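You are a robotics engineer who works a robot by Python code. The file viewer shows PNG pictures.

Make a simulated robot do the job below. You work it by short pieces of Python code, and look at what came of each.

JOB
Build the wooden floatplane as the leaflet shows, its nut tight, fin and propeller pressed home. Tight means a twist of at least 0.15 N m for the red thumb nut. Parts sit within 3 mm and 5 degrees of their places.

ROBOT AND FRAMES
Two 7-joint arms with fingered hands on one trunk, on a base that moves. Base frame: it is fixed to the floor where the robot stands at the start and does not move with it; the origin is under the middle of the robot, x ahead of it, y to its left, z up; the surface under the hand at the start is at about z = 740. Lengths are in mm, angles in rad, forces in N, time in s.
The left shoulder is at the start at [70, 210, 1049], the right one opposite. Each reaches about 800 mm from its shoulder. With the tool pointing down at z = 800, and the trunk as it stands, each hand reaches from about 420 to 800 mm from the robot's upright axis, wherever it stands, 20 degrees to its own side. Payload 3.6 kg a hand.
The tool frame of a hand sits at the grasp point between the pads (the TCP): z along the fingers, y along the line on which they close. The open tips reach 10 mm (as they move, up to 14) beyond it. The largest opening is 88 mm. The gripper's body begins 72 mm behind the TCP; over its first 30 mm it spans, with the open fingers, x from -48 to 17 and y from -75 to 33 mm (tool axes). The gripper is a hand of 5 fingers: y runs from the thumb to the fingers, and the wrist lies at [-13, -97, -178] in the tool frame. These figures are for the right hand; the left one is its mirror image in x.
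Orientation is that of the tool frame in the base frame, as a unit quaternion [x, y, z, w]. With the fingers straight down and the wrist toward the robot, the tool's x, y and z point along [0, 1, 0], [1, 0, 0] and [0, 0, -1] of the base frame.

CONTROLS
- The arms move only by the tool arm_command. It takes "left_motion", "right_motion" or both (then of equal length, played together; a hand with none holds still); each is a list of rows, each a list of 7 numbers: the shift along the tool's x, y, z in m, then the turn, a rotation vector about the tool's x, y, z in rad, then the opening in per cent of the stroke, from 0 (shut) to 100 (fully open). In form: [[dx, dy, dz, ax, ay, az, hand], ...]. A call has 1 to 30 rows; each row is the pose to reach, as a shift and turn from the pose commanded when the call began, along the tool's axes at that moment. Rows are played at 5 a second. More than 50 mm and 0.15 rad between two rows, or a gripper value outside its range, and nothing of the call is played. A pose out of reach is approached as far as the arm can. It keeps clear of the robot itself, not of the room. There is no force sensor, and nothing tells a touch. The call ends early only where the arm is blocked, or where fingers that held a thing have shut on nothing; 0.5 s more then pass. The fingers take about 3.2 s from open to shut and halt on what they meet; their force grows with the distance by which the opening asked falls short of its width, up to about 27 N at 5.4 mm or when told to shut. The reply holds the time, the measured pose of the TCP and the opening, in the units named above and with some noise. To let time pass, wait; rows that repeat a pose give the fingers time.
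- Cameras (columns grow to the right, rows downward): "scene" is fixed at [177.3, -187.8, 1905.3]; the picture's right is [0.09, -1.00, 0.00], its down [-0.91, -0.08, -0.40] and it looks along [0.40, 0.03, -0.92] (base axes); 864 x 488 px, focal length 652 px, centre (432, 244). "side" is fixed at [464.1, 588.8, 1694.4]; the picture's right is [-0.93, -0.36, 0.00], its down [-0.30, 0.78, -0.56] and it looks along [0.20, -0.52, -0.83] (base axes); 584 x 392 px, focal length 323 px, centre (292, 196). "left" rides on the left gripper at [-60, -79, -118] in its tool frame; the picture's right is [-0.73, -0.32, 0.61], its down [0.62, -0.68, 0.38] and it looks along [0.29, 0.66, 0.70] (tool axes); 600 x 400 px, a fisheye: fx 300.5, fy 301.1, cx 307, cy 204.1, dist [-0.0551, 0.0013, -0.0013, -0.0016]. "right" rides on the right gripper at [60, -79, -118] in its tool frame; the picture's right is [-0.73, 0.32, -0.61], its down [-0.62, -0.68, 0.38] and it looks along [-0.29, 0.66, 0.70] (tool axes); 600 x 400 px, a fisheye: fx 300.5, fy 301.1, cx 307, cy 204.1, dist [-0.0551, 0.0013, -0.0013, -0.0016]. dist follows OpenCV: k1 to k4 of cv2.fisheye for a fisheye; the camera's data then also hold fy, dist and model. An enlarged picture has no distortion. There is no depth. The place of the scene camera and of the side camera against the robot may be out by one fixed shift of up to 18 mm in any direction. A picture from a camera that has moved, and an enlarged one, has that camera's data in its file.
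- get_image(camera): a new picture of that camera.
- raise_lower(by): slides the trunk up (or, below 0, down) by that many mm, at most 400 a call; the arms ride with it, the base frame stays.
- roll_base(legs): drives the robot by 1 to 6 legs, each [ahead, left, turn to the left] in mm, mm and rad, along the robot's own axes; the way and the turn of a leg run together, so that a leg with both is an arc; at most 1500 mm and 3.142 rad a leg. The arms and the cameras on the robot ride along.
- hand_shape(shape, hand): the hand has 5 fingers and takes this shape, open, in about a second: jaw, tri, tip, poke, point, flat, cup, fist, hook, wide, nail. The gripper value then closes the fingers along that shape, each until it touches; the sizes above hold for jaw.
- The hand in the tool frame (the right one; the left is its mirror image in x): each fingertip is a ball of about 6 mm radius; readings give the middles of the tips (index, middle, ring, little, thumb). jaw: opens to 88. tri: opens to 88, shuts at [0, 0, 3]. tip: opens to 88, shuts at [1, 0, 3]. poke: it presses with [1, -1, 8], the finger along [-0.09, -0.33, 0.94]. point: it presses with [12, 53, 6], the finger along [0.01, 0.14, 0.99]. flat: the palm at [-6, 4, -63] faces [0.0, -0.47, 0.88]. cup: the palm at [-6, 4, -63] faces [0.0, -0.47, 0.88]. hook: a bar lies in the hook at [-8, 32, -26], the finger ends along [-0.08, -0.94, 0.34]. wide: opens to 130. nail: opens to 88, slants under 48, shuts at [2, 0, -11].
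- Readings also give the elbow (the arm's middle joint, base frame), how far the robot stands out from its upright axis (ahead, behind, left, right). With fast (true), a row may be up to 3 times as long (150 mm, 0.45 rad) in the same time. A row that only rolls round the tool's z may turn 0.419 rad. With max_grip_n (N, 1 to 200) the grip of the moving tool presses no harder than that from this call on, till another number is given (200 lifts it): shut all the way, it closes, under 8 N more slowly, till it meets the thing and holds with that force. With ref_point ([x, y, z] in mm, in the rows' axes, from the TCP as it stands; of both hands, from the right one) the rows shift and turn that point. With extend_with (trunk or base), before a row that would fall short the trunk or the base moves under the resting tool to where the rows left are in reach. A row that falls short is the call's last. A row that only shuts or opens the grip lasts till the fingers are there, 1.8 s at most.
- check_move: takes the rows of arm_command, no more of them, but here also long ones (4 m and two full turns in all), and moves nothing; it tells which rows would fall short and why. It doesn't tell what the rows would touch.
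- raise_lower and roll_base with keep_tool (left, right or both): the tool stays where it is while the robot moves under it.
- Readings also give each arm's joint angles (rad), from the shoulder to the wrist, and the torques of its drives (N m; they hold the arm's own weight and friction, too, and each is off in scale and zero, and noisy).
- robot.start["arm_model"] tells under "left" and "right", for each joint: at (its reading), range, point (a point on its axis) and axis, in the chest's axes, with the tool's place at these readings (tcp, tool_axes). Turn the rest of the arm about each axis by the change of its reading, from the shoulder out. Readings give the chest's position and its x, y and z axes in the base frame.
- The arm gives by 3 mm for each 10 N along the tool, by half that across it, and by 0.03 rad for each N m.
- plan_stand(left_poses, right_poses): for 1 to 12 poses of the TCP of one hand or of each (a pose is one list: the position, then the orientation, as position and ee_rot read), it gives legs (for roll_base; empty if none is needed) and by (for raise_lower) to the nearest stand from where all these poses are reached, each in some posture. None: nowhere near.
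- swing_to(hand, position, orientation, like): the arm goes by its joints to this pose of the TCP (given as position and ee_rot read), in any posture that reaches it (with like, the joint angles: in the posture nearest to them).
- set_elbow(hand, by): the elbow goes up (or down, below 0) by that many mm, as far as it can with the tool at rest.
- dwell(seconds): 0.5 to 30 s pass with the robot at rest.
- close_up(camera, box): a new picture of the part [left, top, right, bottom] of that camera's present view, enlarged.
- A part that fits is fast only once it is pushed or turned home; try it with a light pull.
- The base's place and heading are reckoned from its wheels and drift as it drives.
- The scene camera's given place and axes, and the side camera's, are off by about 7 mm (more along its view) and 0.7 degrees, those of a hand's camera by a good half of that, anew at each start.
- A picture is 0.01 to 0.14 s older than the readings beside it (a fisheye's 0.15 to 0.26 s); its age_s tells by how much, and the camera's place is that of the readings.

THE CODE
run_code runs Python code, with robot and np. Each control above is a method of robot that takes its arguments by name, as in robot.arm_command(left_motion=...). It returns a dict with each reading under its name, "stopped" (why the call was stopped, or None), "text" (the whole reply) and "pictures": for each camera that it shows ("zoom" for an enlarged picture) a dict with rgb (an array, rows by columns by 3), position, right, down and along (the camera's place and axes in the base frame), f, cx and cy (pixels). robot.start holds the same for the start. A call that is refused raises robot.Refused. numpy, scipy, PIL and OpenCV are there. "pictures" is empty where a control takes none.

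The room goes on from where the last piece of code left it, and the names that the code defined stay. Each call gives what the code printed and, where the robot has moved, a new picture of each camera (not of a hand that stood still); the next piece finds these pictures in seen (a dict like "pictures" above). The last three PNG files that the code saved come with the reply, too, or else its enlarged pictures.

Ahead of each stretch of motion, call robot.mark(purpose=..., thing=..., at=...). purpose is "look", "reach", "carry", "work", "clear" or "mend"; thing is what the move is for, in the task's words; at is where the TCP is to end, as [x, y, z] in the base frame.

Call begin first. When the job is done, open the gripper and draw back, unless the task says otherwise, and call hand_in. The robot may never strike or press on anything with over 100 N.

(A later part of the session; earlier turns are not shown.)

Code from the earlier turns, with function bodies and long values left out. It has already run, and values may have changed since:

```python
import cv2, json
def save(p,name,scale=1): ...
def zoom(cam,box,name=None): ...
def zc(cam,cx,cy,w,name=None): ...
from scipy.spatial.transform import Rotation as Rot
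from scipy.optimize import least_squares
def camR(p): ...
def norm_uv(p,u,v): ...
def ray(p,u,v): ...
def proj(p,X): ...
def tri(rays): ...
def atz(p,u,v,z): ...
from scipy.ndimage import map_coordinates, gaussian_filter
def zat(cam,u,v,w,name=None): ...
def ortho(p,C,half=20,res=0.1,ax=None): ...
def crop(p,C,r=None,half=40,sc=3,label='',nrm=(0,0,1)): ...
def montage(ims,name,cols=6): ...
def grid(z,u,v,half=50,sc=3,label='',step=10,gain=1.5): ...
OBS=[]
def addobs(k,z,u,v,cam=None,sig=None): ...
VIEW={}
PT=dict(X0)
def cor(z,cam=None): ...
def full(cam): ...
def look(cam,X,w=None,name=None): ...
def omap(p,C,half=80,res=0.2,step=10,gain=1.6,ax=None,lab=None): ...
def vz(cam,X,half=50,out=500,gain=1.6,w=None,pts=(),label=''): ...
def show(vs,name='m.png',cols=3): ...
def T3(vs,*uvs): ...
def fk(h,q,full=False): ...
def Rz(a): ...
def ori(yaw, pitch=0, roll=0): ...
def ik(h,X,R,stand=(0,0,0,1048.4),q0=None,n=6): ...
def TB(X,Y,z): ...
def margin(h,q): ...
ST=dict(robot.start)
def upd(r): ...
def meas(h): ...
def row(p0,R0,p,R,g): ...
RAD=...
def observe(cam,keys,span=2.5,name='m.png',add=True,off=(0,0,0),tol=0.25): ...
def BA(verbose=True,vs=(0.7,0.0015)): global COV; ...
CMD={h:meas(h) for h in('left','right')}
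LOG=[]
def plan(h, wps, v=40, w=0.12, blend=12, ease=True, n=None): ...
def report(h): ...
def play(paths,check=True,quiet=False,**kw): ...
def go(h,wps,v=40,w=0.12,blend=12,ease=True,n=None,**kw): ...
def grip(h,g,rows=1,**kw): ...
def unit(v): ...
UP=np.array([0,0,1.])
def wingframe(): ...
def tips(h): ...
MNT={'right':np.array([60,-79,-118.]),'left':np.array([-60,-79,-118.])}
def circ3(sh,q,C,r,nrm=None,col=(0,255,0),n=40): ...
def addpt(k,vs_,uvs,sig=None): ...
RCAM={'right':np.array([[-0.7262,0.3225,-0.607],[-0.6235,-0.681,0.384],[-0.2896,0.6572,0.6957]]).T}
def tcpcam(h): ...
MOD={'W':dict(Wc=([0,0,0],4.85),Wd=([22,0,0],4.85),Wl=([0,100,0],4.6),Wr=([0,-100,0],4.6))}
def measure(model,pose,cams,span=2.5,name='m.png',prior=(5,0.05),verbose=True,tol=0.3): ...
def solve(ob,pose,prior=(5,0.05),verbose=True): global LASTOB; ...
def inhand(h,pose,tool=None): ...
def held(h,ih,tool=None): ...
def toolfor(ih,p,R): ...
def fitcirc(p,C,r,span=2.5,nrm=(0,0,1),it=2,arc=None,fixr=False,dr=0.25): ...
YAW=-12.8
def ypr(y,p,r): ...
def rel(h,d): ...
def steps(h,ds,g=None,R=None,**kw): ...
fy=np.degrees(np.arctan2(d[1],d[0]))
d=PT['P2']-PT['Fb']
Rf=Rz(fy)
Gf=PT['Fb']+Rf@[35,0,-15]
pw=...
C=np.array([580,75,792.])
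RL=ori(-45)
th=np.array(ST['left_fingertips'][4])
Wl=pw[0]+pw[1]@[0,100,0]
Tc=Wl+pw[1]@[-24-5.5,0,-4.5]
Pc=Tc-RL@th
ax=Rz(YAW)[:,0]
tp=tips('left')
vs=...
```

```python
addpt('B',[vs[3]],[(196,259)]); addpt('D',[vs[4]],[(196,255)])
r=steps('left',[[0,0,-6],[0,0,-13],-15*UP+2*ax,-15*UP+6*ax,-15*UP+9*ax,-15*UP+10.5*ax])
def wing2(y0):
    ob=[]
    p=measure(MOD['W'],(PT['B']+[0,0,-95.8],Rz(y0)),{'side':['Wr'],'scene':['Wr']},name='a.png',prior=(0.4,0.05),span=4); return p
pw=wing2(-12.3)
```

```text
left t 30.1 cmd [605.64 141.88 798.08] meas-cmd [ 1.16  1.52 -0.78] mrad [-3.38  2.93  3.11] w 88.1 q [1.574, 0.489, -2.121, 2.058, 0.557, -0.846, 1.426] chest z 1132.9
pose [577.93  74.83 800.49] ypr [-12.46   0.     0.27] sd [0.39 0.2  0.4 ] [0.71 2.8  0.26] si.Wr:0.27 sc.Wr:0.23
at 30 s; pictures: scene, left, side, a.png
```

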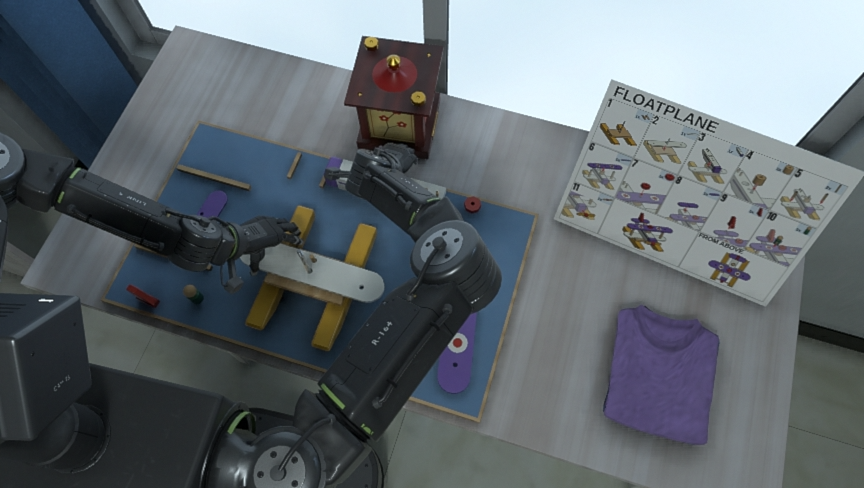

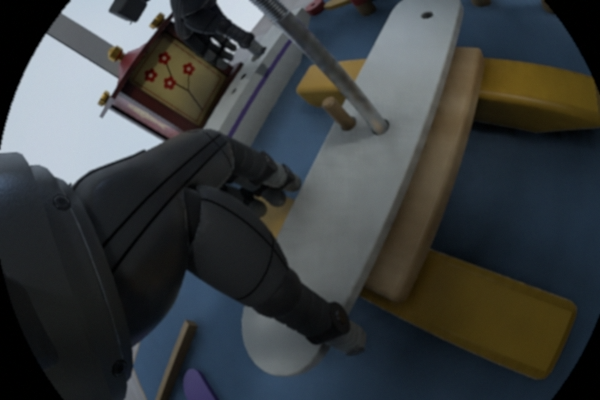

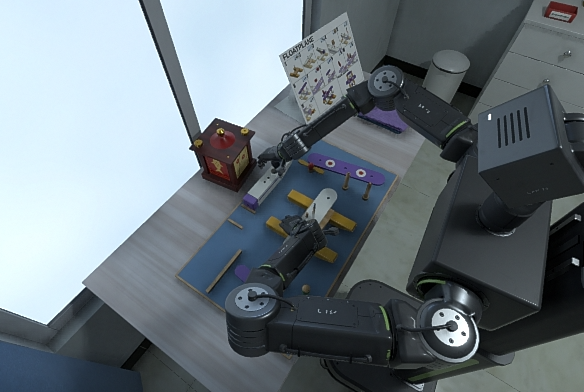

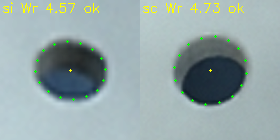

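```python
BA(['B','S','Fb'])
def tcpw(h):
    p=robot.get_image(camera=h)['pictures'][h]; vid=(h,)+tuple(np.round(p['position'],1)); T=VIEW.get(vid,np.zeros(6)); R=camR(p)
    R2=R@Rot.from_rotvec(T[3:]/1000).as_matrix()@RCAM[h].T; x=p['position']+R@T[:3]-R2@MNT[h]
    print(h,'registered' if vid in VIEW else 'unregistered','true-cmd',x-CMD[h][0],Rot.from_matrix(R2@CMD[h][1].T).as_rotvec()*1000); return x,R2
robot.mark(purpose='clear',thing='lower wing',at=list(PT['S']+[0,0,40]))
r=go('left',[(rel('left',-6*ax+12*UP),),(rel('left',-8*ax+[5,22,55]),),(PT['S']+[-3,-15,75],ori(-75)),(PT['S']+[0,0,40],)],v=38,blend=8)
observe('right',['Fb','Fd','Fc','N'],span=4,name='b.png'); BA(False); xr,_=tcpw('right'); off=xr-CMD['right'][0]
Gf=PT['Fb']+Rf@[35,0,-15]
robot.mark(purpose='reach',thing='fuselage',at=list(Gf))
r=go('right',[(Gf-0.7*off,None,66)],v=16)
r=grip('right',0,max_grip_n=20); print(r['right_fingertips'])
MOD['F']=dict(Fb=([0,0,0],4.75),Fd=([22,0,0],4.75),Fc=([58.2,0,0],12.7))
```

```text
cost 26.2 obs 103 epochs [[ 1.15  1.1  -0.57]]
scene [  8.42   2.05  -2.43  -6.97 -10.69   6.7 ] +- [2.88 2.6  2.67 1.92 2.1  2.15]
side [  3.86 -12.25  -0.59   1.89   4.46   4.64] +- [2.37 2.64 2.26 2.41 2.12 2.05]
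left [ 1.01  3.26  2.83 -1.46 -3.68  4.99] +- [1.25 1.24 1.73 2.28 2.13 2.24]
right [ 1.92 -1.67 -2.62  3.71  3.11  0.44] +- [1.16 1.09 1.67 2.09 2.24 2.19]
B [578.79  75.24 896.23] +- [1.15 1.17 1.52] sc0.26 si0.05 ri0.14 le0.10 ri0.03 le0.01
Fb [786.   -15.97 791.16] +- [1.24 1.25 1.57] sc0.04 si0.04 ri0.09 ri0.11 ri0.04 ri0.02
S [657.81 393.58 777.05] +- [1.21 1.09 1.69] sc0.08 si0.13 le0.05 le0.12
left t 33.5 cmd [657.81 393.58 817.05] meas-cmd [ 2.39  1.32 -1.35] mrad [-1.46 -4.23  1.06] w 88.1 q [1.62, 1.218, -2.091, 1.841, 2.005, -0.599, -0.904] chest z 1135.0
right Fb [1.82 0.71 0.  ] 4.8 0.0 True
right Fd [1.81 0.63 0.  ] 4.8 0.02 True
right Fc [1.79 0.49 0.  ] 12.79 0.05 True
right N [ 1.65 -0.43  0.  ] 4.14 0.07 True
cost 27.6 obs 107 epochs [[ 0.96  1.09 -0.72]]
right registered true-cmd [-2.52 -0.7  -0.67] [-4.48  3.89  5.68]
right t 34.8 cmd [779.97 -49.43 776.76] meas-cmd [-1.17  0.63 -0.06] mrad [-3.73  4.7   5.  ] w 58.6 q [1.559, 0.475, -2.162, 1.372, 0.885, -0.75, 1.489] chest z 1135.0
right t 36.5 cmd [779.97 -49.43 776.76] meas-cmd [-1.27  0.63 -0.06] mrad [-8.1   3.78  7.81] w 34.0 q [1.559, 0.475, -2.164, 1.372, 0.887, -0.749, 1.487] chest z 1135.0
[[3.9, 23.8, 2.7], [-9.1, 22.2, 3.2], [-22.4, 22.5, 0.4], [-36.3, 21.7, -10.1], [1.5, -27.2, 3.0]]
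at 37 s; pictures: scene, right, left, side, b.png
```

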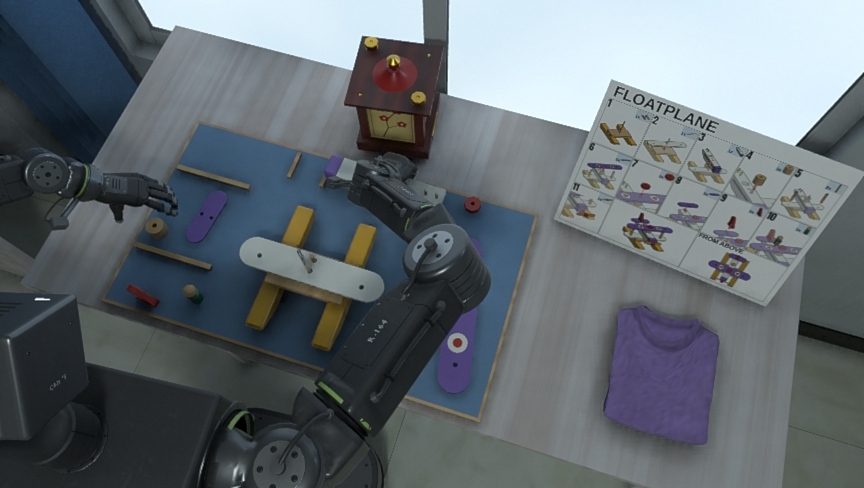

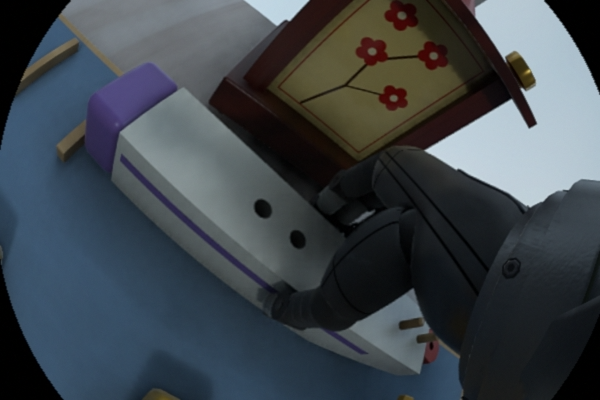

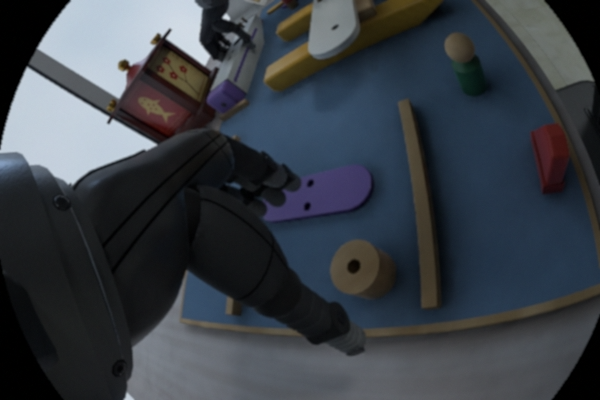

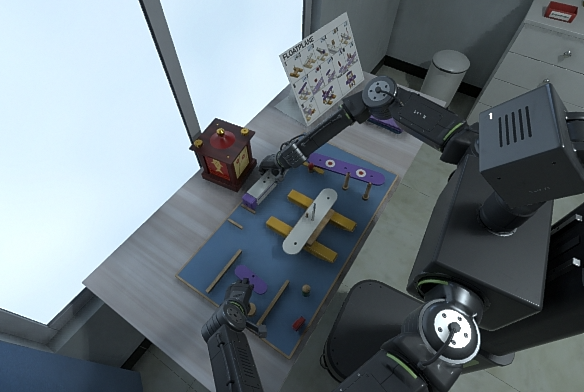

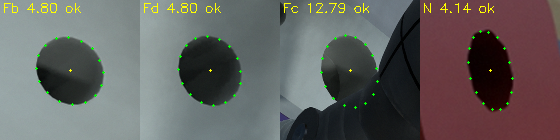

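```python
def seg(a,b,n=30):
    a=np.array(a,float);b=np.array(b,float); t=np.linspace(0.04,0.96,n)[:,None]; return ('c',a+(b-a)*t,np.tile(unit(b-a),(n,1)))
def cir(c,r,nrm=(0,0,1),n=30,a0=0,a1=360):
    nrm=unit(nrm); e1=unit(-np.cross(nrm,[0,1,0]) if abs(nrm[1])<.9 else np.cross(nrm,[1,0,0])); e2=np.cross(nrm,e1); an=np.radians(np.linspace(a0,a1,n,endpoint=False))[:,None]
    return ('c',np.array(c,float)+r*(np.cos(an)*e1+np.sin(an)*e2),-np.sin(an)*e1+np.cos(an)*e2)
def cyl(a,b,r,n=20,sides=(1,-1)): return ('y',np.array(a,float),np.array(b,float),r,n,sides)
def sph(c,r,n=40): return ('s',np.array(c,float),r,n)
def samples(prims,pose,cp):
    p,R=pose; c=R.T@(cp-p); X=[];T=[]
    for q in prims:
        if q[0]=='y':
            s=unit(np.cross(q[2]-q[1],q[1]-c))
            for sg in q[5]: w=seg(q[1]+sg*s*q[3],q[2]+sg*s*q[3],q[4]); X.append(w[1]);T.append(w[2])
        else:
            w=cir(q[1],q[2],q[1]-c,q[3]) if q[0]=='s' else q; X.append(w[1]);T.append(w[2])
    return np.vstack(X),np.vstack(T)
def efit(views,pose,spans=(3,1.5,0.8,0.5),prior=(3,0.03),name='m.png',cols=3,thr=0.012,verbose=True):
    # views: list of (picture, primitives); fits the pose of a part to the edges in the pictures
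    p0,R0=pose; x=np.zeros(6); ims=[cv2.GaussianBlur(np.log(v['rgb'].astype(np.float32)+15),(0,0),1.0) for v,_ in views]
    P=lambda x:(p0+x[:3],Rot.from_rotvec(x[3:]).as_matrix()@R0)
    for sp in spans:
        D=[]
        for (v,pr),im in zip(views,ims):
            p,R=P(x); M,T=samples(pr,(p,R),v['position']); X=p+M@R.T; uv=proj(v,X); t=proj(v,X+0.1*T@R.T)-uv; t/=np.linalg.norm(t,axis=1)[:,None]; nn=np.c_[-t[:,1],t[:,0]]
            k=v['f']/((X-v['position'])@v['along']); o=np.linspace(-sp,sp,41); S=uv[:,None]+nn[:,None]*(o[None,:]*k[:,None])[...,None]-.5
            def at(S): return np.stack([map_coordinates(im[...,c],[S[...,1],S[...,0]],order=1,mode='nearest') for c in range(3)],-1)
            g=sum(at(S+nn[:,None]*.7+t[:,None]*j)-at(S-nn[:,None]*.7+t[:,None]*j) for j in(-2,-1,0,1,2))/5; g=np.linalg.norm(g,axis=-1)
            j=(g*np.exp(-(o/sp)**2*0.3)).argmax(1); i=np.arange(len(j)); H,W=im.shape[:2]
            ok=(j>0)&(j<40)&(g[i,j]>thr)&(uv[:,0]>3)&(uv[:,0]<W-3)&(uv[:,1]>3)&(uv[:,1]<H-3)
            D.append((v,M[ok],(S[i,j]+.5)[ok],nn[ok],k[ok]))
        def f(x):
            p,R=P(x); return np.concatenate([((np.atleast_2d(proj(v,p+M@R.T))-e)*n).sum(1)/k/0.3 if len(M) else [] for v,M,e,n,k in D]+[np.repeat(x[:3]/prior[0]/4,16),np.repeat(x[3:]/prior[1]/4,16)])
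        s=least_squares(f,x,loss='cauchy',f_scale=max(sp/2,0.4),x_scale=[1,1,1,.01,.01,.01]); x=s.x
    p,R=P(x); sd=np.sqrt(np.diag(np.linalg.inv(s.jac.T@s.jac))); out=[]; txt=[]
    for (v,pr),(v,M,e,n,k) in zip(views,D):
        sh=v['show'].copy()
        for a in proj(v,p+samples(pr,(p,R),v['position'])[0]@R.T): cv2.circle(sh,(int(round(a[0]-.5)),int(round(a[1]-.5))),1,(0,255,0),-1)
        out.append(sh); rs=np.abs(((np.atleast_2d(proj(v,p+M@R.T))-e)*n).sum(1)/k) if len(M) else np.array([9]); txt.append(f"{v['cam']}:{len(M)}/{np.median(rs):.2f}")
    if name: montage(out,name,cols)
    if verbose: print('efit',p,'ypr',Rot.from_matrix(R).as_euler('ZYX',degrees=True),'sd',sd[:3],np.degrees(sd[3:]),' '.join(txt))
    return p,R
def fusprims(side):
    pr=[seg([-70,s*22,0],[142.3,s*22,0],50) for s in(1,-1)]+[seg([-70,-22,0],[-70,22,0],16),seg([142.3,-22,0],[142.3,22,0],16),cir([0,0,0],4.77),cir([22,0,0],4.77),cir([58.2,0,0],12.75)]
    return pr+[seg([-70,side*22,-44],[75,side*22,-44],50),seg([-70,side*22,0],[-70,side*22,-44],16)]
IH=inhand('right',(PT['Fb'],Rf))
robot.mark(purpose='carry',thing='fuselage',at=list(PT['B']+Rz(YAW)@[35,0,-67]))
pt,Rt=toolfor(IH,PT['B']+[0,0,44+12],Rz(YAW)); p0,R0=CMD['right']
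r=go('right',[(p0+[-5,0,60],),(p0+[-55,25,155],ori(-3)),(pt+[10,-6,6],ori(70)),(pt,Rt)],v=32,w=0.125,blend=18)
print(r['right_fingertips'])
pf=held('right',IH); C=pf[0]+pf[1]@[20,0,-20]
V=[vz('scene',C,125,800,w=270),vz('side',C,125,800,w=150),vz('right',pf[0]+pf[1]@[-10,0,-20],100,800,w=340)]
pf=efit([(V[0],fusprims(-1)),(V[1],fusprims(1))],pf,spans=(5,3,1.5,0.8,0.6),name='a.png')
pf2=efit([(V[2],fusprims(-1))],pf,spans=(4,3,1.5,0.8,0.5),name='b.png')
```

```text
right t 40.7 cmd [612.51  69.27 937.77] meas-cmd [1.99 1.93 0.13] mrad [-1.99  0.22 -1.  ] w 32.9 q [1.812, 0.77, -1.925, 1.932, 1.986, -0.75, -0.534] chest z 1134.2
[[5.1, 23.8, 3.0], [-9.1, 22.2, 3.2], [-22.9, 21.8, -0.3], [-35.0, 20.8, -10.2], [1.5, -27.2, 3.0]]
efit [577.4   73.31 952.9 ] ypr [-11.59  -2.91   7.56] sd [0.09 0.11 0.2 ] [0.21 0.16 0.07] scene:134/0.23 side:124/0.17
efit [575.97  73.5  953.71] ypr [-12.98  -3.75   4.04] sd [0.17 0.18 0.19] [0.26 0.26 0.17] right:134/0.14
at 41 s; pictures: scene, right, side, a.png, b.png
```

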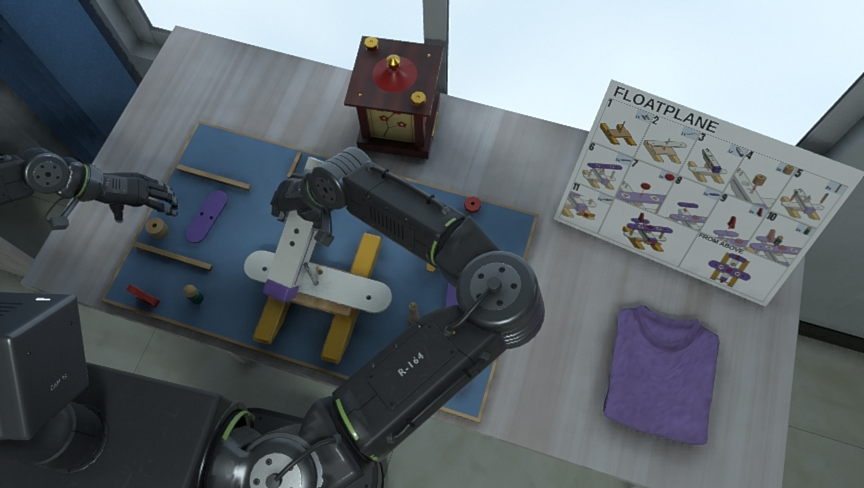

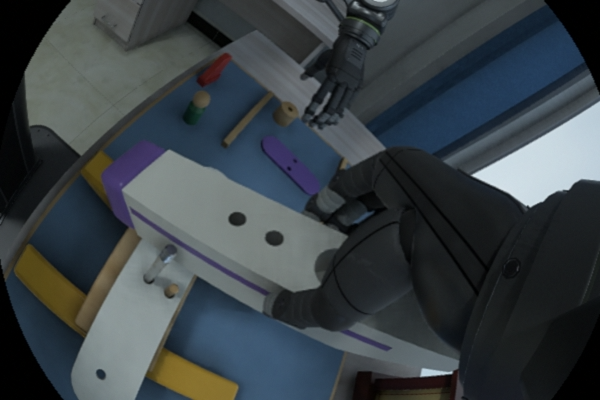

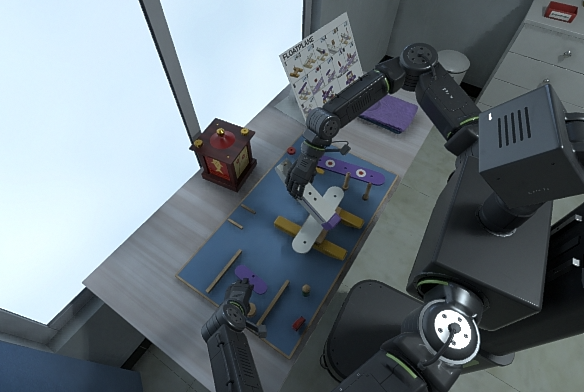

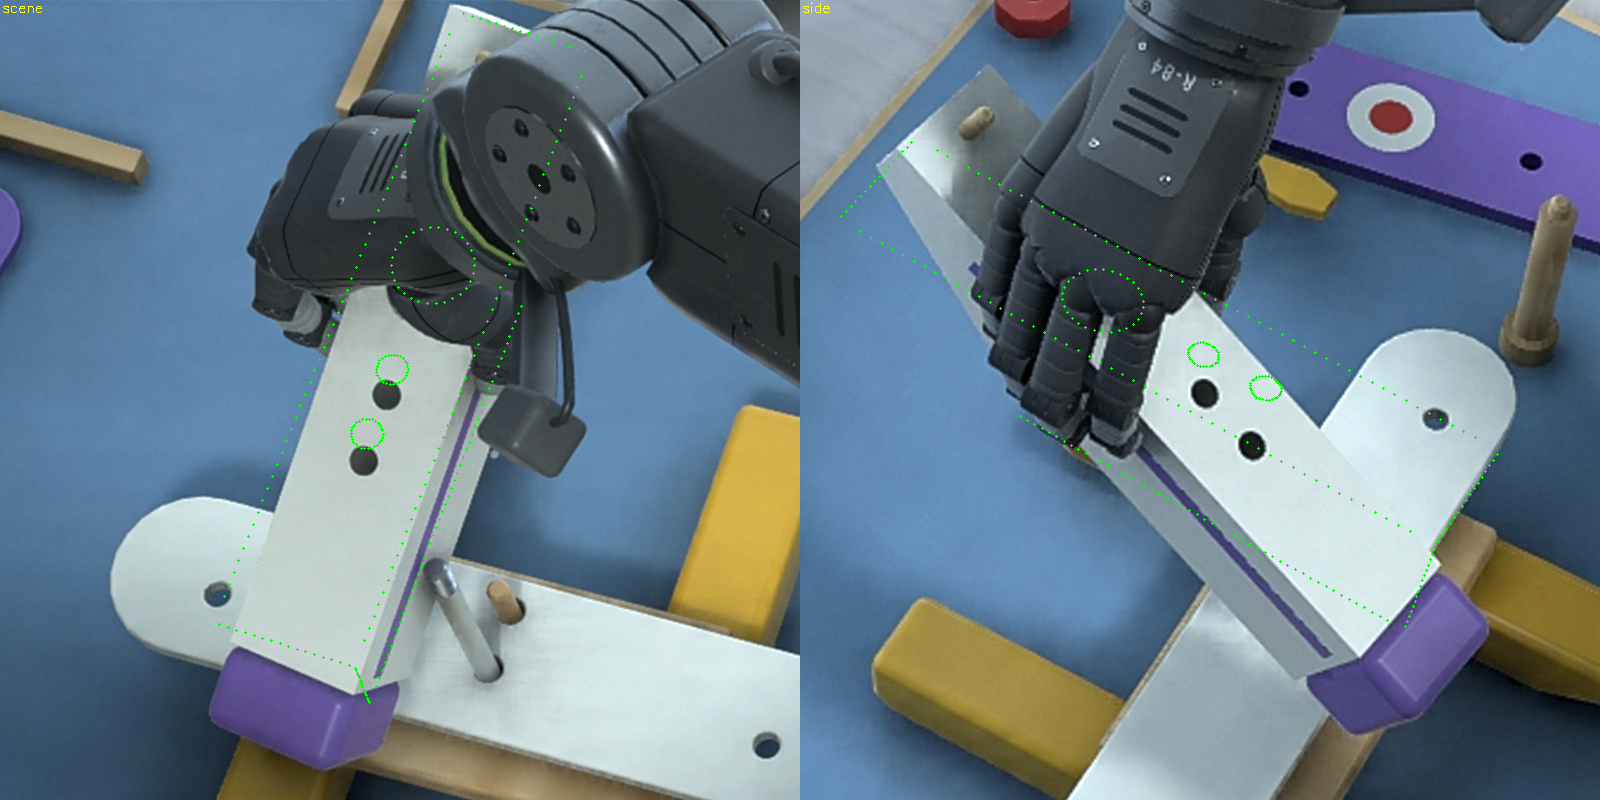

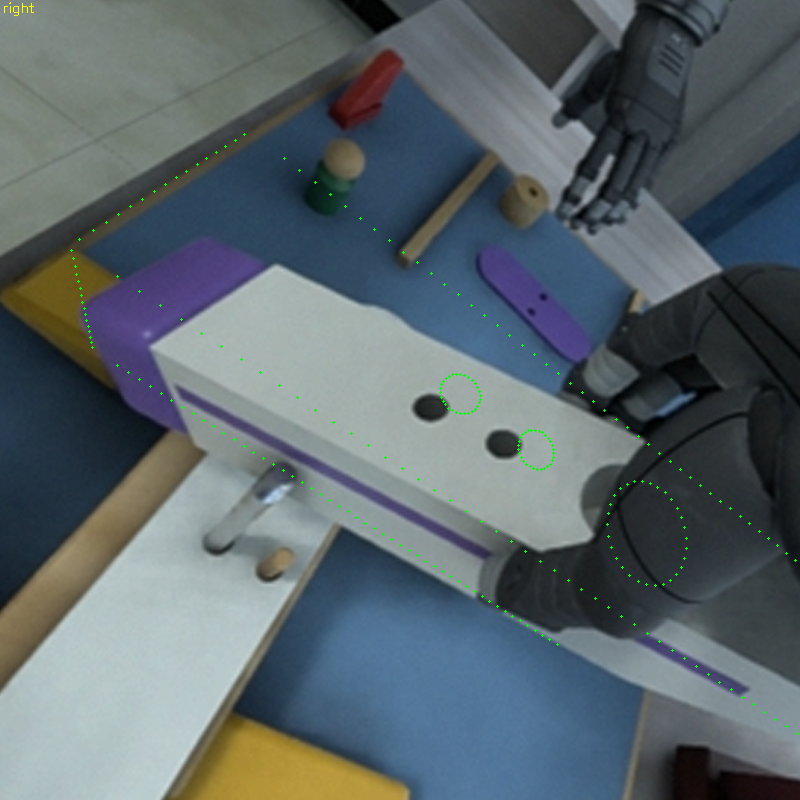

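```python
FM=dict(Fb=[0,0,0],Fd=[22,0,0],fl=[-70,22,0],fr=[-70,-22,0],tl=[142.3,22,0],tr=[142.3,-22,0])
def pnp(model,pose,*obs,prior=(50,1)):
    return solve([(v['cam'],k,np.array(model[k],float),*ray(v,*uv),0.4) for v,o in obs for k,uv in o.items()],pose,prior)
pf=pnp(FM,pf,(V[0],dict(Fb=(364,460),Fd=(386,395),fl=(232,640),fr=(355,693),tl=(451,4))),(V[1],dict(Fb=(452,445),Fd=(405,393),fl=(562,657),fr=(640,563),tl=(77,161),tr=(189,64))))
pf=efit([(V[0],fusprims(-1)),(V[1],fusprims(1))],pf,spans=(2,1.5,0.8,0.6),name='a.png')
Bn=atz(V[0],437,571,PT['B'][2]);Dn=atz(V[0],499,591,PT['D'][2]); print(Bn,Dn,PT['B'],'bolt tip in fuselage frame',pf[1].T@(Bn-pf[0]))
print(atz(V[0],217,594,800.4),atz(V[0],766,745,800.4))
print('in hand',inhand('right',pf)[0],IH[0]); print('tips in fus',(tips('right')-pf[0])@pf[1])
print(ST['right_joint torques'])
vs=[vz('right',Bn,50,600,w=200),vz('scene',Bn-[0,0,100],170,600,w=330),vz('left',PT['D'],100,600,w=200)]; show(vs,'b.png')
```

```text
pose [578.79  79.64 928.83] ypr [-18.46 -28.14  -4.91] sd [0.14 0.15 0.28] [0.9  0.28 0.24] sc.Fb:0.09 sc.Fd:0.44 sc.fl:0.88 sc.fr:0.97 sc.tl:0.25 si.Fb:0.75 si.Fd:1.19 si.fl:1.02 si.fr:1.81 si.tl:3.12 si.tr:2.18
efit [578.07  79.54 928.98] ypr [-19.26 -29.05   0.81] sd [0.05 0.04 0.08] [0.09 0.07 0.06] scene:248/0.12 side:261/0.12
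[555.98  59.14 896.3 ] [578.29  55.65 822.38] [578.88  75.26 896.3 ] bolt tip in fuselage frame [-28.22 -26.84 -21.33]
[577.58 158.24 800.4 ] [538.15 -38.4  800.4 ]
in hand [35.86  2.39  8.79] [ 34.12  -1.61 -14.53]
tips in fus [[ 28.57  27.09  -9.54]
 [ 40.97  26.98 -16.65]
 [ 54.7   28.08 -20.28]
 [ 70.11  28.49 -17.52]
 [ 36.72 -23.25 -13.24]]
[12.21, -0.78, 6.46, 0.03, 0.22, -0.11, 0.01]
at 41 s; pictures: a.png, b.png
```

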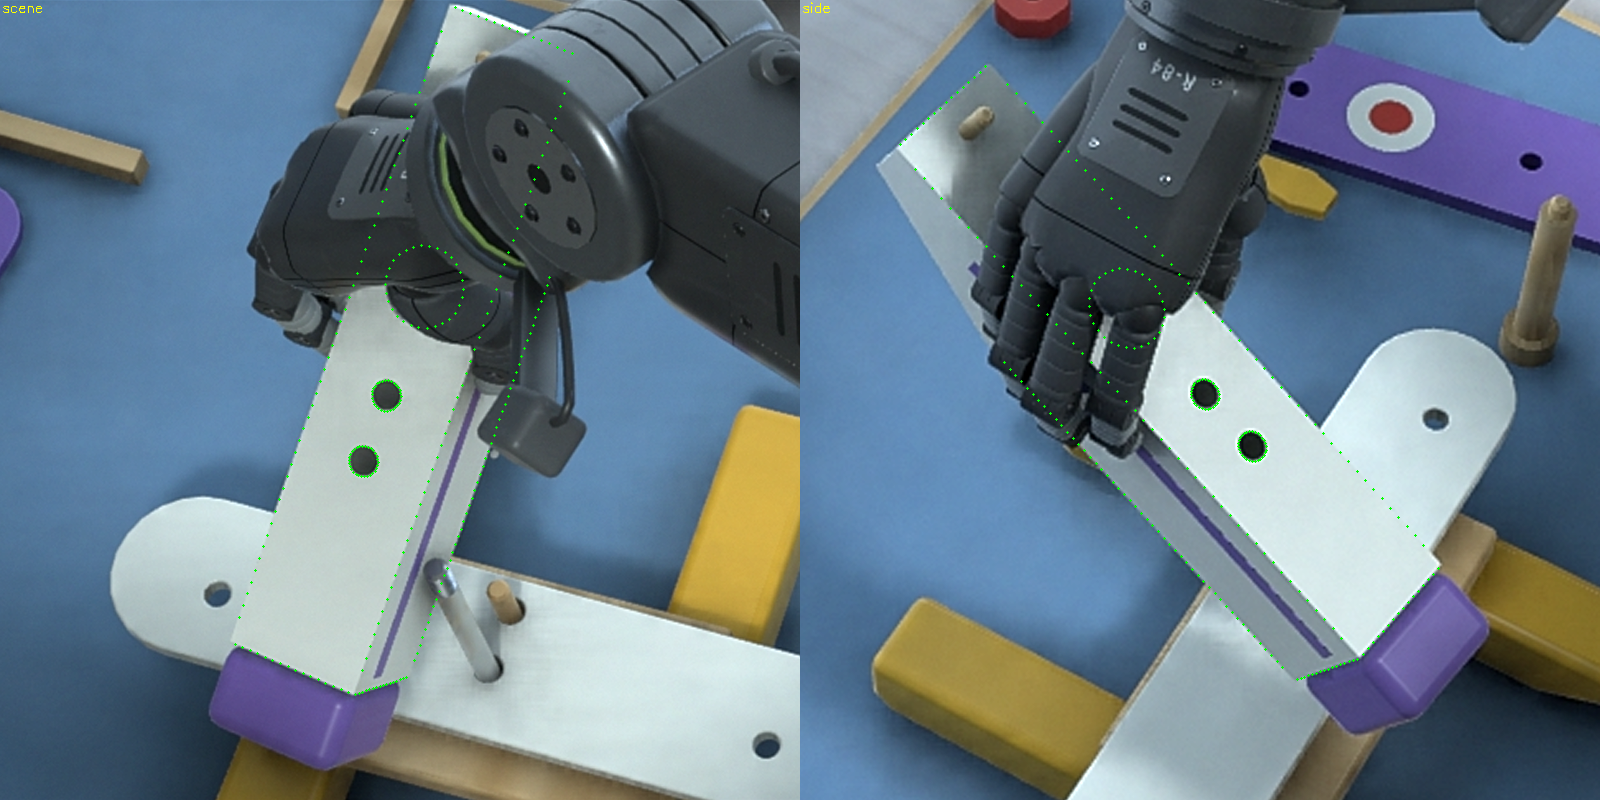

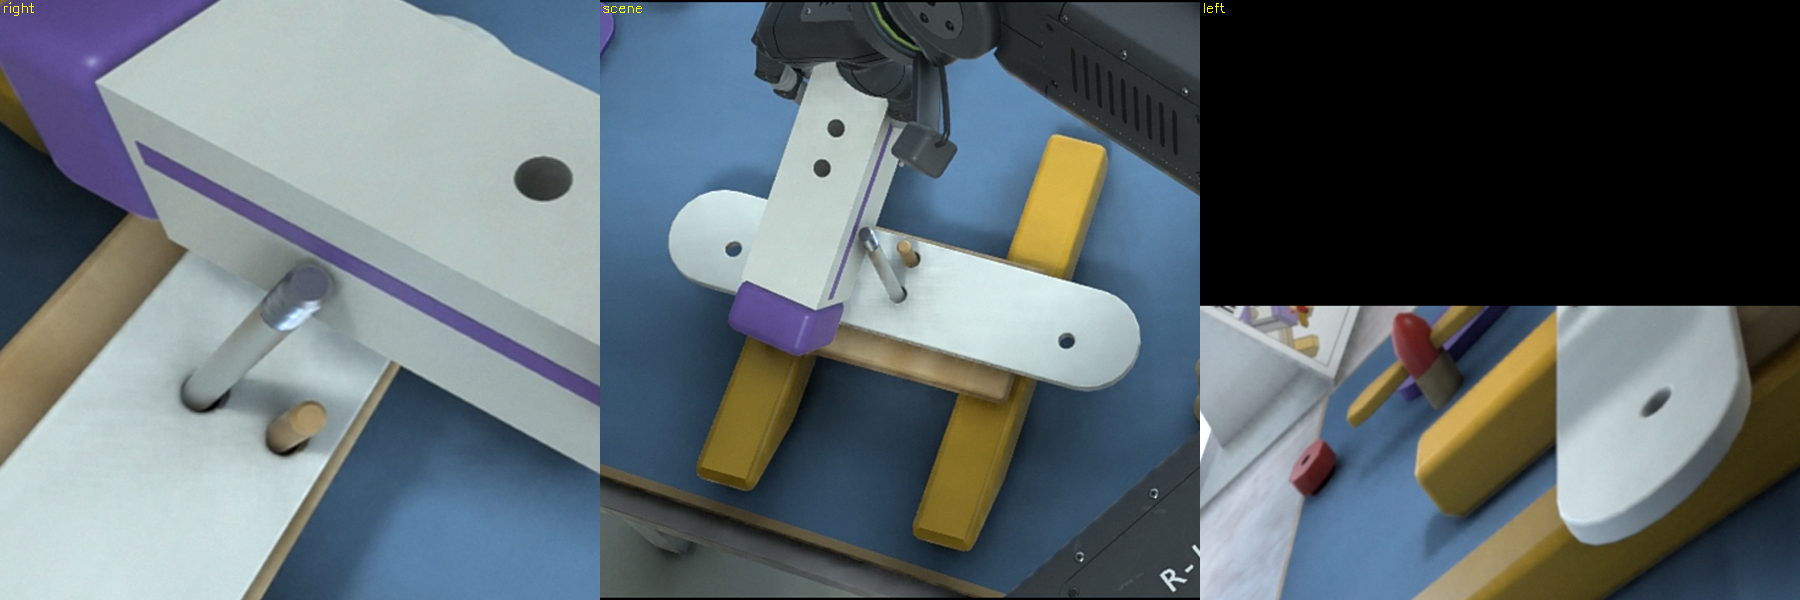

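```python
robot.mark(purpose='mend',thing='fuselage',at=[766,197,778])
r=go('right',[(rel('right',[8,18,4]),),([700,170,935],ori(88)),([735,197,885],ori(90))],v=24,w=0.06,blend=12,max_grip_n=200)
IH=inhand('right',pf,(LOG[-2][1],LOG[-2][2])); pf=held('right',IH); C=pf[0]+pf[1]@[20,0,-20]
V=[vz('scene',C,135,800,w=270),vz('side',C,135,800,w=150)]
pf=efit([(V[0],fusprims(-1)),(V[1],fusprims(1))],pf,spans=(8,6,4,3,1.5,0.8,0.6),prior=(6,0.15),name='a.png'); print(r['right_fingertips'])
```

```text
right t 43.4 cmd [735. 197. 885.] meas-cmd [0.8 0.7 0. ] mrad [-6.  0. -2.] w 30.5 q [1.518, 0.129, -1.735, 1.025, 2.157, -0.995, -1.019] chest z 1134.4
efit [697.85 196.37 875.85] ypr [ -3.49 -28.17  -0.13] sd [0.06 0.04 0.09] [0.08 0.1  0.06] scene:260/0.11 side:267/0.18
[[6.6, 23.3, 3.4], [-9.1, 22.2, 3.2], [-22.9, 21.8, -0.3], [-35.9, 21.1, -9.8], [-0.1, -27.0, 2.7]]
at 43 s; pictures: scene, right, side, a.png
```

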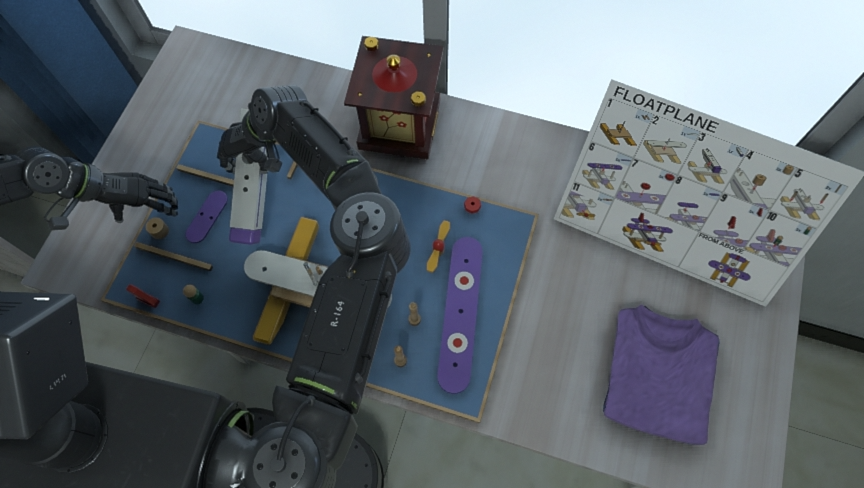

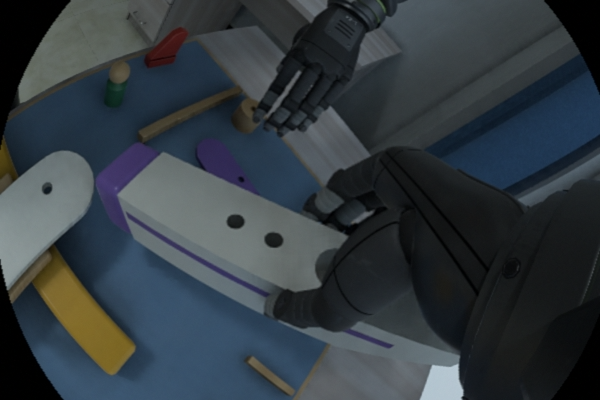

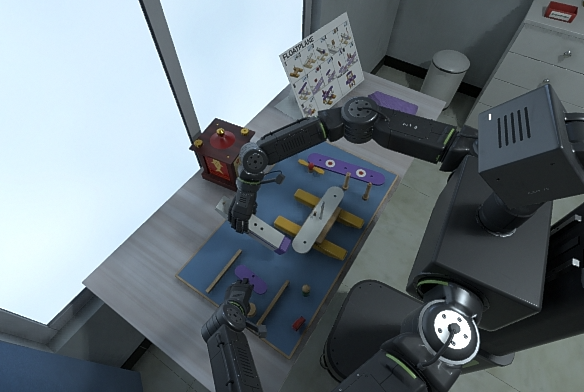

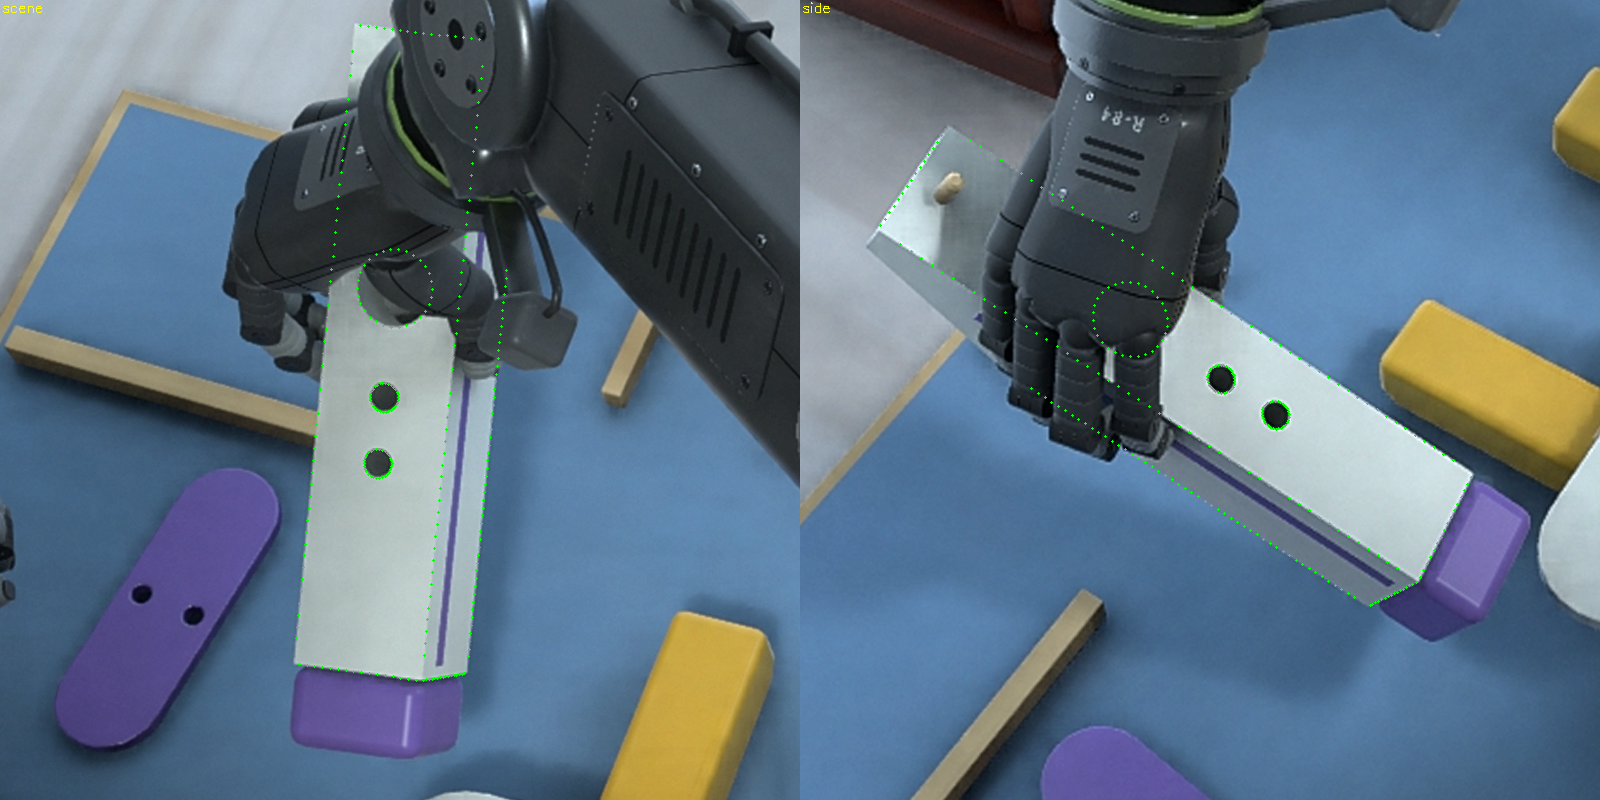

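```python
pin=pf[1].T@(CMD['right'][0]+[0,0,-3]-pf[0]); print(pin)
cp=np.array([-89,0,-38.]); c0=pf[0]+pf[1]@cp; print(c0); MAT=PT['Fb'][2]-44
c1=np.array([c0[0]+2,197,MAT+4]); W=[]
for a in(-28,-21,-14,-7,-2.5):
    W.append((c1+ypr(0,a,0)@(pin-cp)+[0,0,3],ori(93.5)))
e=c1+(pin-cp)+[0,0,3]; e[2]=MAT+44+pin[2]+3; W[-1]=(e,ori(93.5)); print([w[0] for w in W])
r=go('right',W,v=13,blend=3)
pf=(e-[0,0,3]-pin,Rz(0)); C=pf[0]+pf[1]@[20,0,-20]
V=[vz('scene',C,135,800,w=270),vz('side',C,135,800,w=150)]
pf=efit([(V[0],fusprims(-1)),(V[1],fusprims(1))],pf,spans=(6,4,3,1.5,0.8,0.6),prior=(6,0.15),name='a.png'); print(r['right_fingertips'])
```

```text
[ 35.56   2.92 -12.05]
[637.44 199.97 800.33]
[array([737.24, 199.92, 835.67]), array([746.42, 199.92, 823.15]), array([754.02, 199.92, 809.6 ]), array([759.91, 199.92, 795.22]), array([764.  , 199.92, 782.24])]
NOT PLAYED: right hand would fall short: row 10, 11 (row 10: the arm is stretched; short by 7.0 mm and 0.0 rad; the last pose is in reach with the trunk moved by -50.0 mm; with extend_with the robot looks for a place from which the rows are in reach)
right fingertips at the last pose, as now bent (base frame): [[757.0, 224.0, 778.0], [771.0, 224.0, 778.0], [786.0, 224.0, 781.0], [799.0, 224.0, 791.0], [766.0, 174.0, 778.0]]
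Traceback (most recent call last):
  File "code38", line 8, in <module>
    r=go('right',W,v=13,blend=3)
  File "code20", line 84, in go
    def go(h,wps,v=40,w=0.12,blend=12,ease=True,n=None,**kw): return play({h:plan(h,wps,v,w,blend,ease,n)},**kw)
                                                                     ~~~~^^^^^^^^^^^^^^^^^^^^^^^^^^^^^^^^^^^^^^^
  File "code20", line 76, in play
    if 'every row is in reach' not in t: print('NOT PLAYED:',t); raise RuntimeError('reach')
                                                                 ^^^^^^^^^^^^^^^^^^^^^^^^^^^
RuntimeError: reach
at 43 s; pictures: scene, side
```

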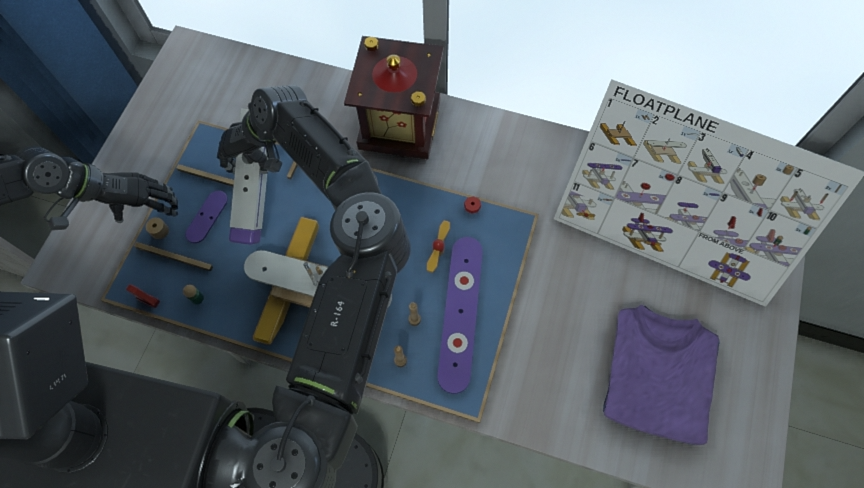

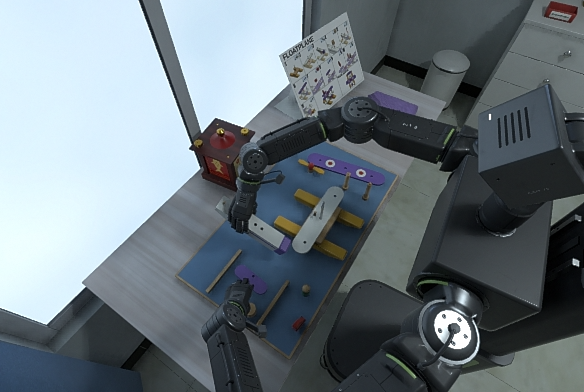

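```python
def Ry(a): return Rot.from_euler('y',a,degrees=True).as_matrix()
c1=np.array([645,197,MAT+4]); W=[]
for a,l in((-28,0),(-21,3),(-14,6),(-7,9),(0,11)):
    W.append((c1+ypr(0,a,0)@(pin-cp)+[0,0,3],Ry(-l)@ori(92.5)))
e=W[-1][0]; e[2]=MAT+44+pin[2]+3
r=go('right',W,v=13,blend=3)
pf=(e-[0,0,3]-pin,Rz(-1)); C=pf[0]+pf[1]@[20,0,-20]
V=[vz('scene',C,135,800,w=270),vz('side',C,135,800,w=150)]
pf=efit([(V[0],fusprims(-1)),(V[1],fusprims(1))],pf,spans=(6,4,3,1.5,0.8,0.6),prior=(6,0.15),name='a.png'); print(r['right_fingertips'])
```

```text
right t 46.1 cmd [769.56 199.92 782.24] meas-cmd [-0.46  1.08  0.46] mrad [-2.07  9.72  0.34] w 29.5 q [1.304, 0.01, -1.721, 0.754, 2.08, -0.841, -1.344] chest z 1134.2
efit [733.49 199.74 792.02] ypr [-3.78 -0.09  0.1 ] sd [0.06 0.04 0.08] [0.09 0.06 0.03] scene:263/0.12 side:263/0.12
[[3.9, 23.9, 2.9], [-9.2, 23.4, 4.2], [-22.9, 21.8, -0.3], [-36.4, 16.6, -10.4], [1.3, -27.0, 3.4]]
at 46 s; pictures: scene, right, side, a.png
```

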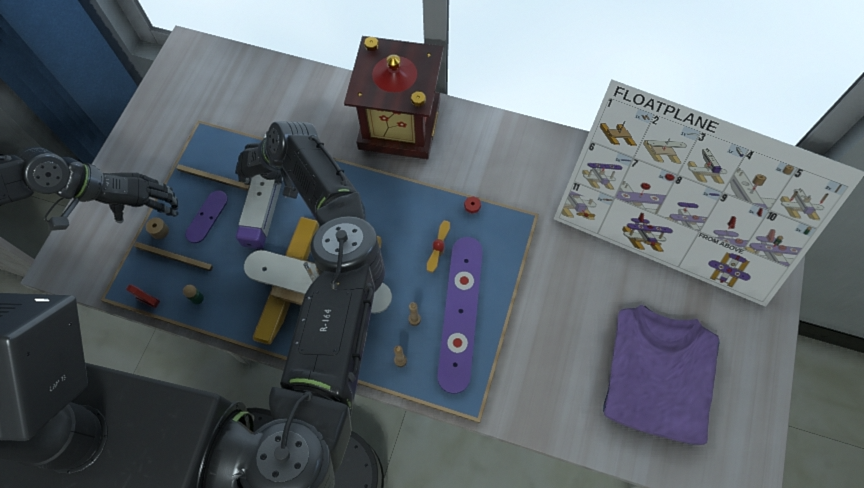

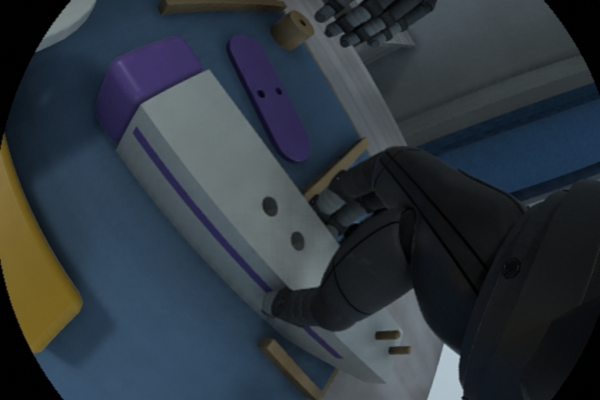

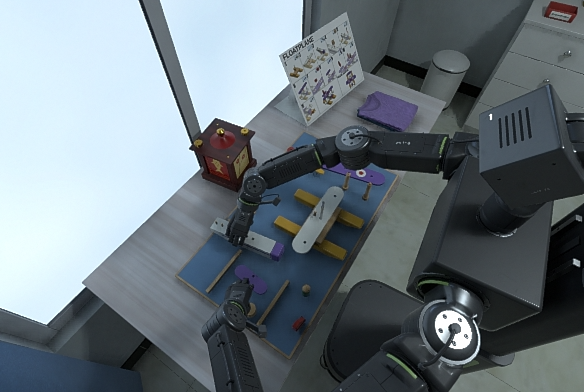

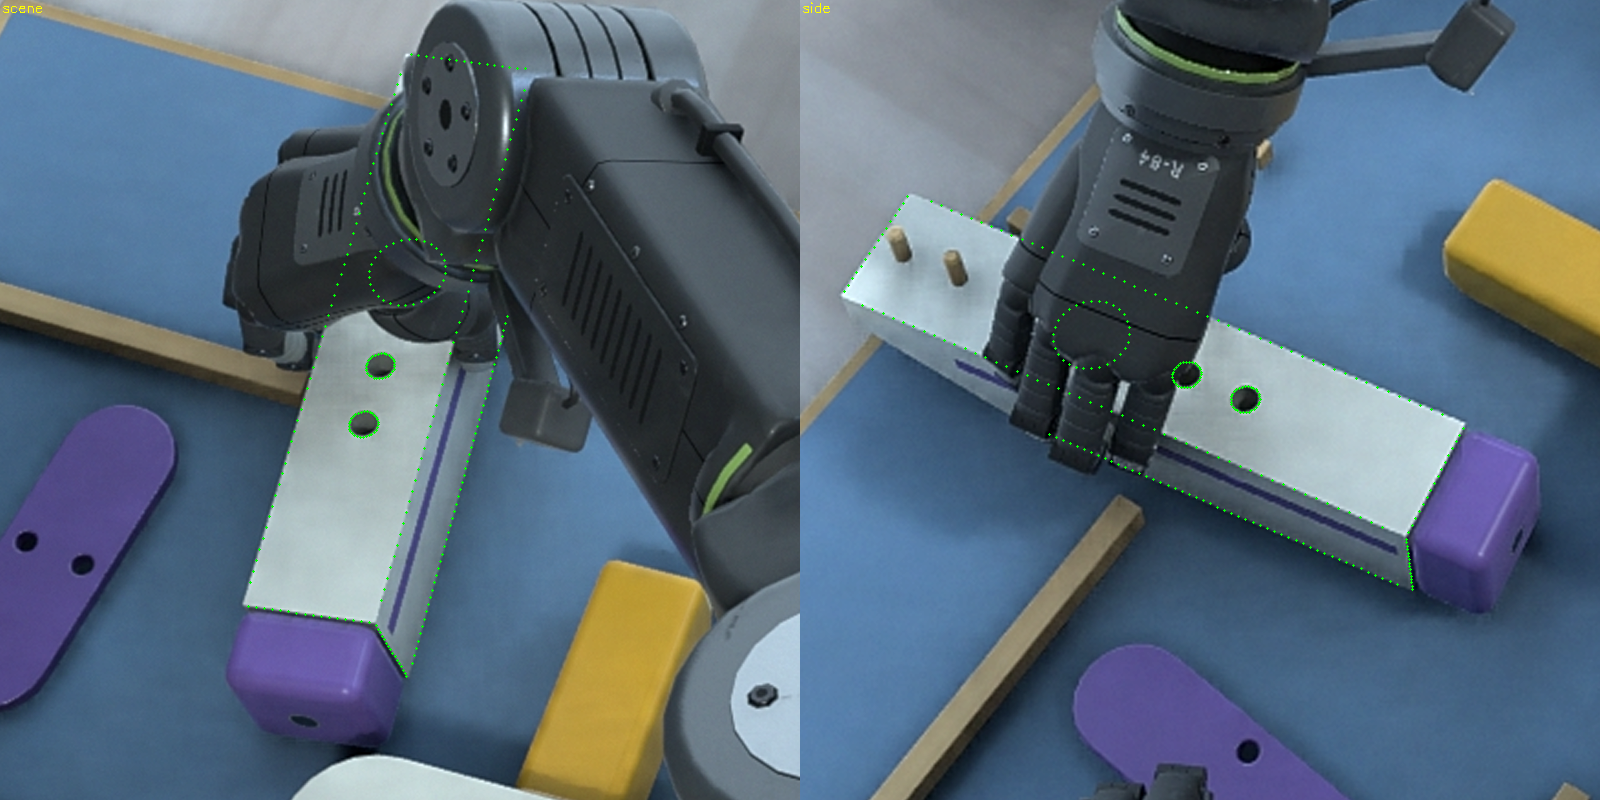

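```python
robot.mark(purpose='clear',thing='fuselage',at=list(PT['K1']+[0,0,30]))
r=grip('right',68,quiet=True)
r=go('right',[(rel('right',[-9,0,50]),),([700,10,925],ori(70)),(PT['K1']+[25,10,65],ori(50)),(PT['K1']+[0,0,35],)],v=42,blend=18)
def retire(*ks):
    for k in ks:
        n=k+'_%d'%len(OBS)
        for o in OBS:
            if o['k']==k: o['k']=n
        PT[n]=PT[k].copy()
RAD.update(B=3.0,D=2.6)
def locate(k,X,r,cams=('scene','side'),span=3,dr=0.25,ims=None,nrm=(0,0,1)):
    rs=[];zs=[]
    for c in cams:
        z=look(c,X,70 if c in('left','right') else None); C,rr,e=fitcirc(z,X,r,span=span,dr=dr,nrm=nrm); rs.append((z['position'],unit(C-z['position']))); zs.append((z,proj(z,C)))
        hh=2*r*z['f']/np.dot(X-z['position'],z['along'])
        if ims is not None: ims.append(crop(z,C,rr,half=hh,sc=70/hh,label=f'{c[:2]} {k} {rr:.2f}',nrm=nrm))
    X,e=tri(rs); print(k,X,np.array(e)); return X,zs
ims=[]; L={}
for k,X,r_ in(('B',Bn+[1,1,0],3.0),('D',Dn,2.6),('Wl',[577.6,158.2,800.4],4.6),('Wr',[538.2,-38.4,800.4],4.6)): L[k]=locate(k,np.array(X),r_,ims=ims)
montage(ims,'b.png',8)
C=pf[0]+pf[1]@[20,0,-20]; V=[vz('scene',C,135,800,w=270),vz('side',C,135,800,w=150)]
pf=efit([(V[0],fusprims(-1)),(V[1],fusprims(1))],pf,spans=(4,3,1.5,0.8,0.6),prior=(6,0.15),name=None)
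```

```text
right t 51.4 cmd [ 519.44 -122.21  872.26] meas-cmd [0.86 2.31 0.74] mrad [1.37 3.76 6.57] w 59.0 q [1.803, 1.517, -2.105, 2.204, 1.682, -0.719, -0.468] chest z 1133.6
B [556.89  60.09 896.84] [0.14 0.14]
D [578.86  55.99 823.2 ] [0.08 0.08]
Wl [577.28 157.73 801.02] [0.06 0.06]
Wr [538.24 -38.53 799.74] [0.06 0.06]
efit [733.47 199.72 792.07] ypr [-3.76 -0.16  0.12] sd [0.05 0.04 0.08] [0.08 0.05 0.03] scene:288/0.09 side:288/0.11
at 51 s; pictures: scene, right, side, b.png
```

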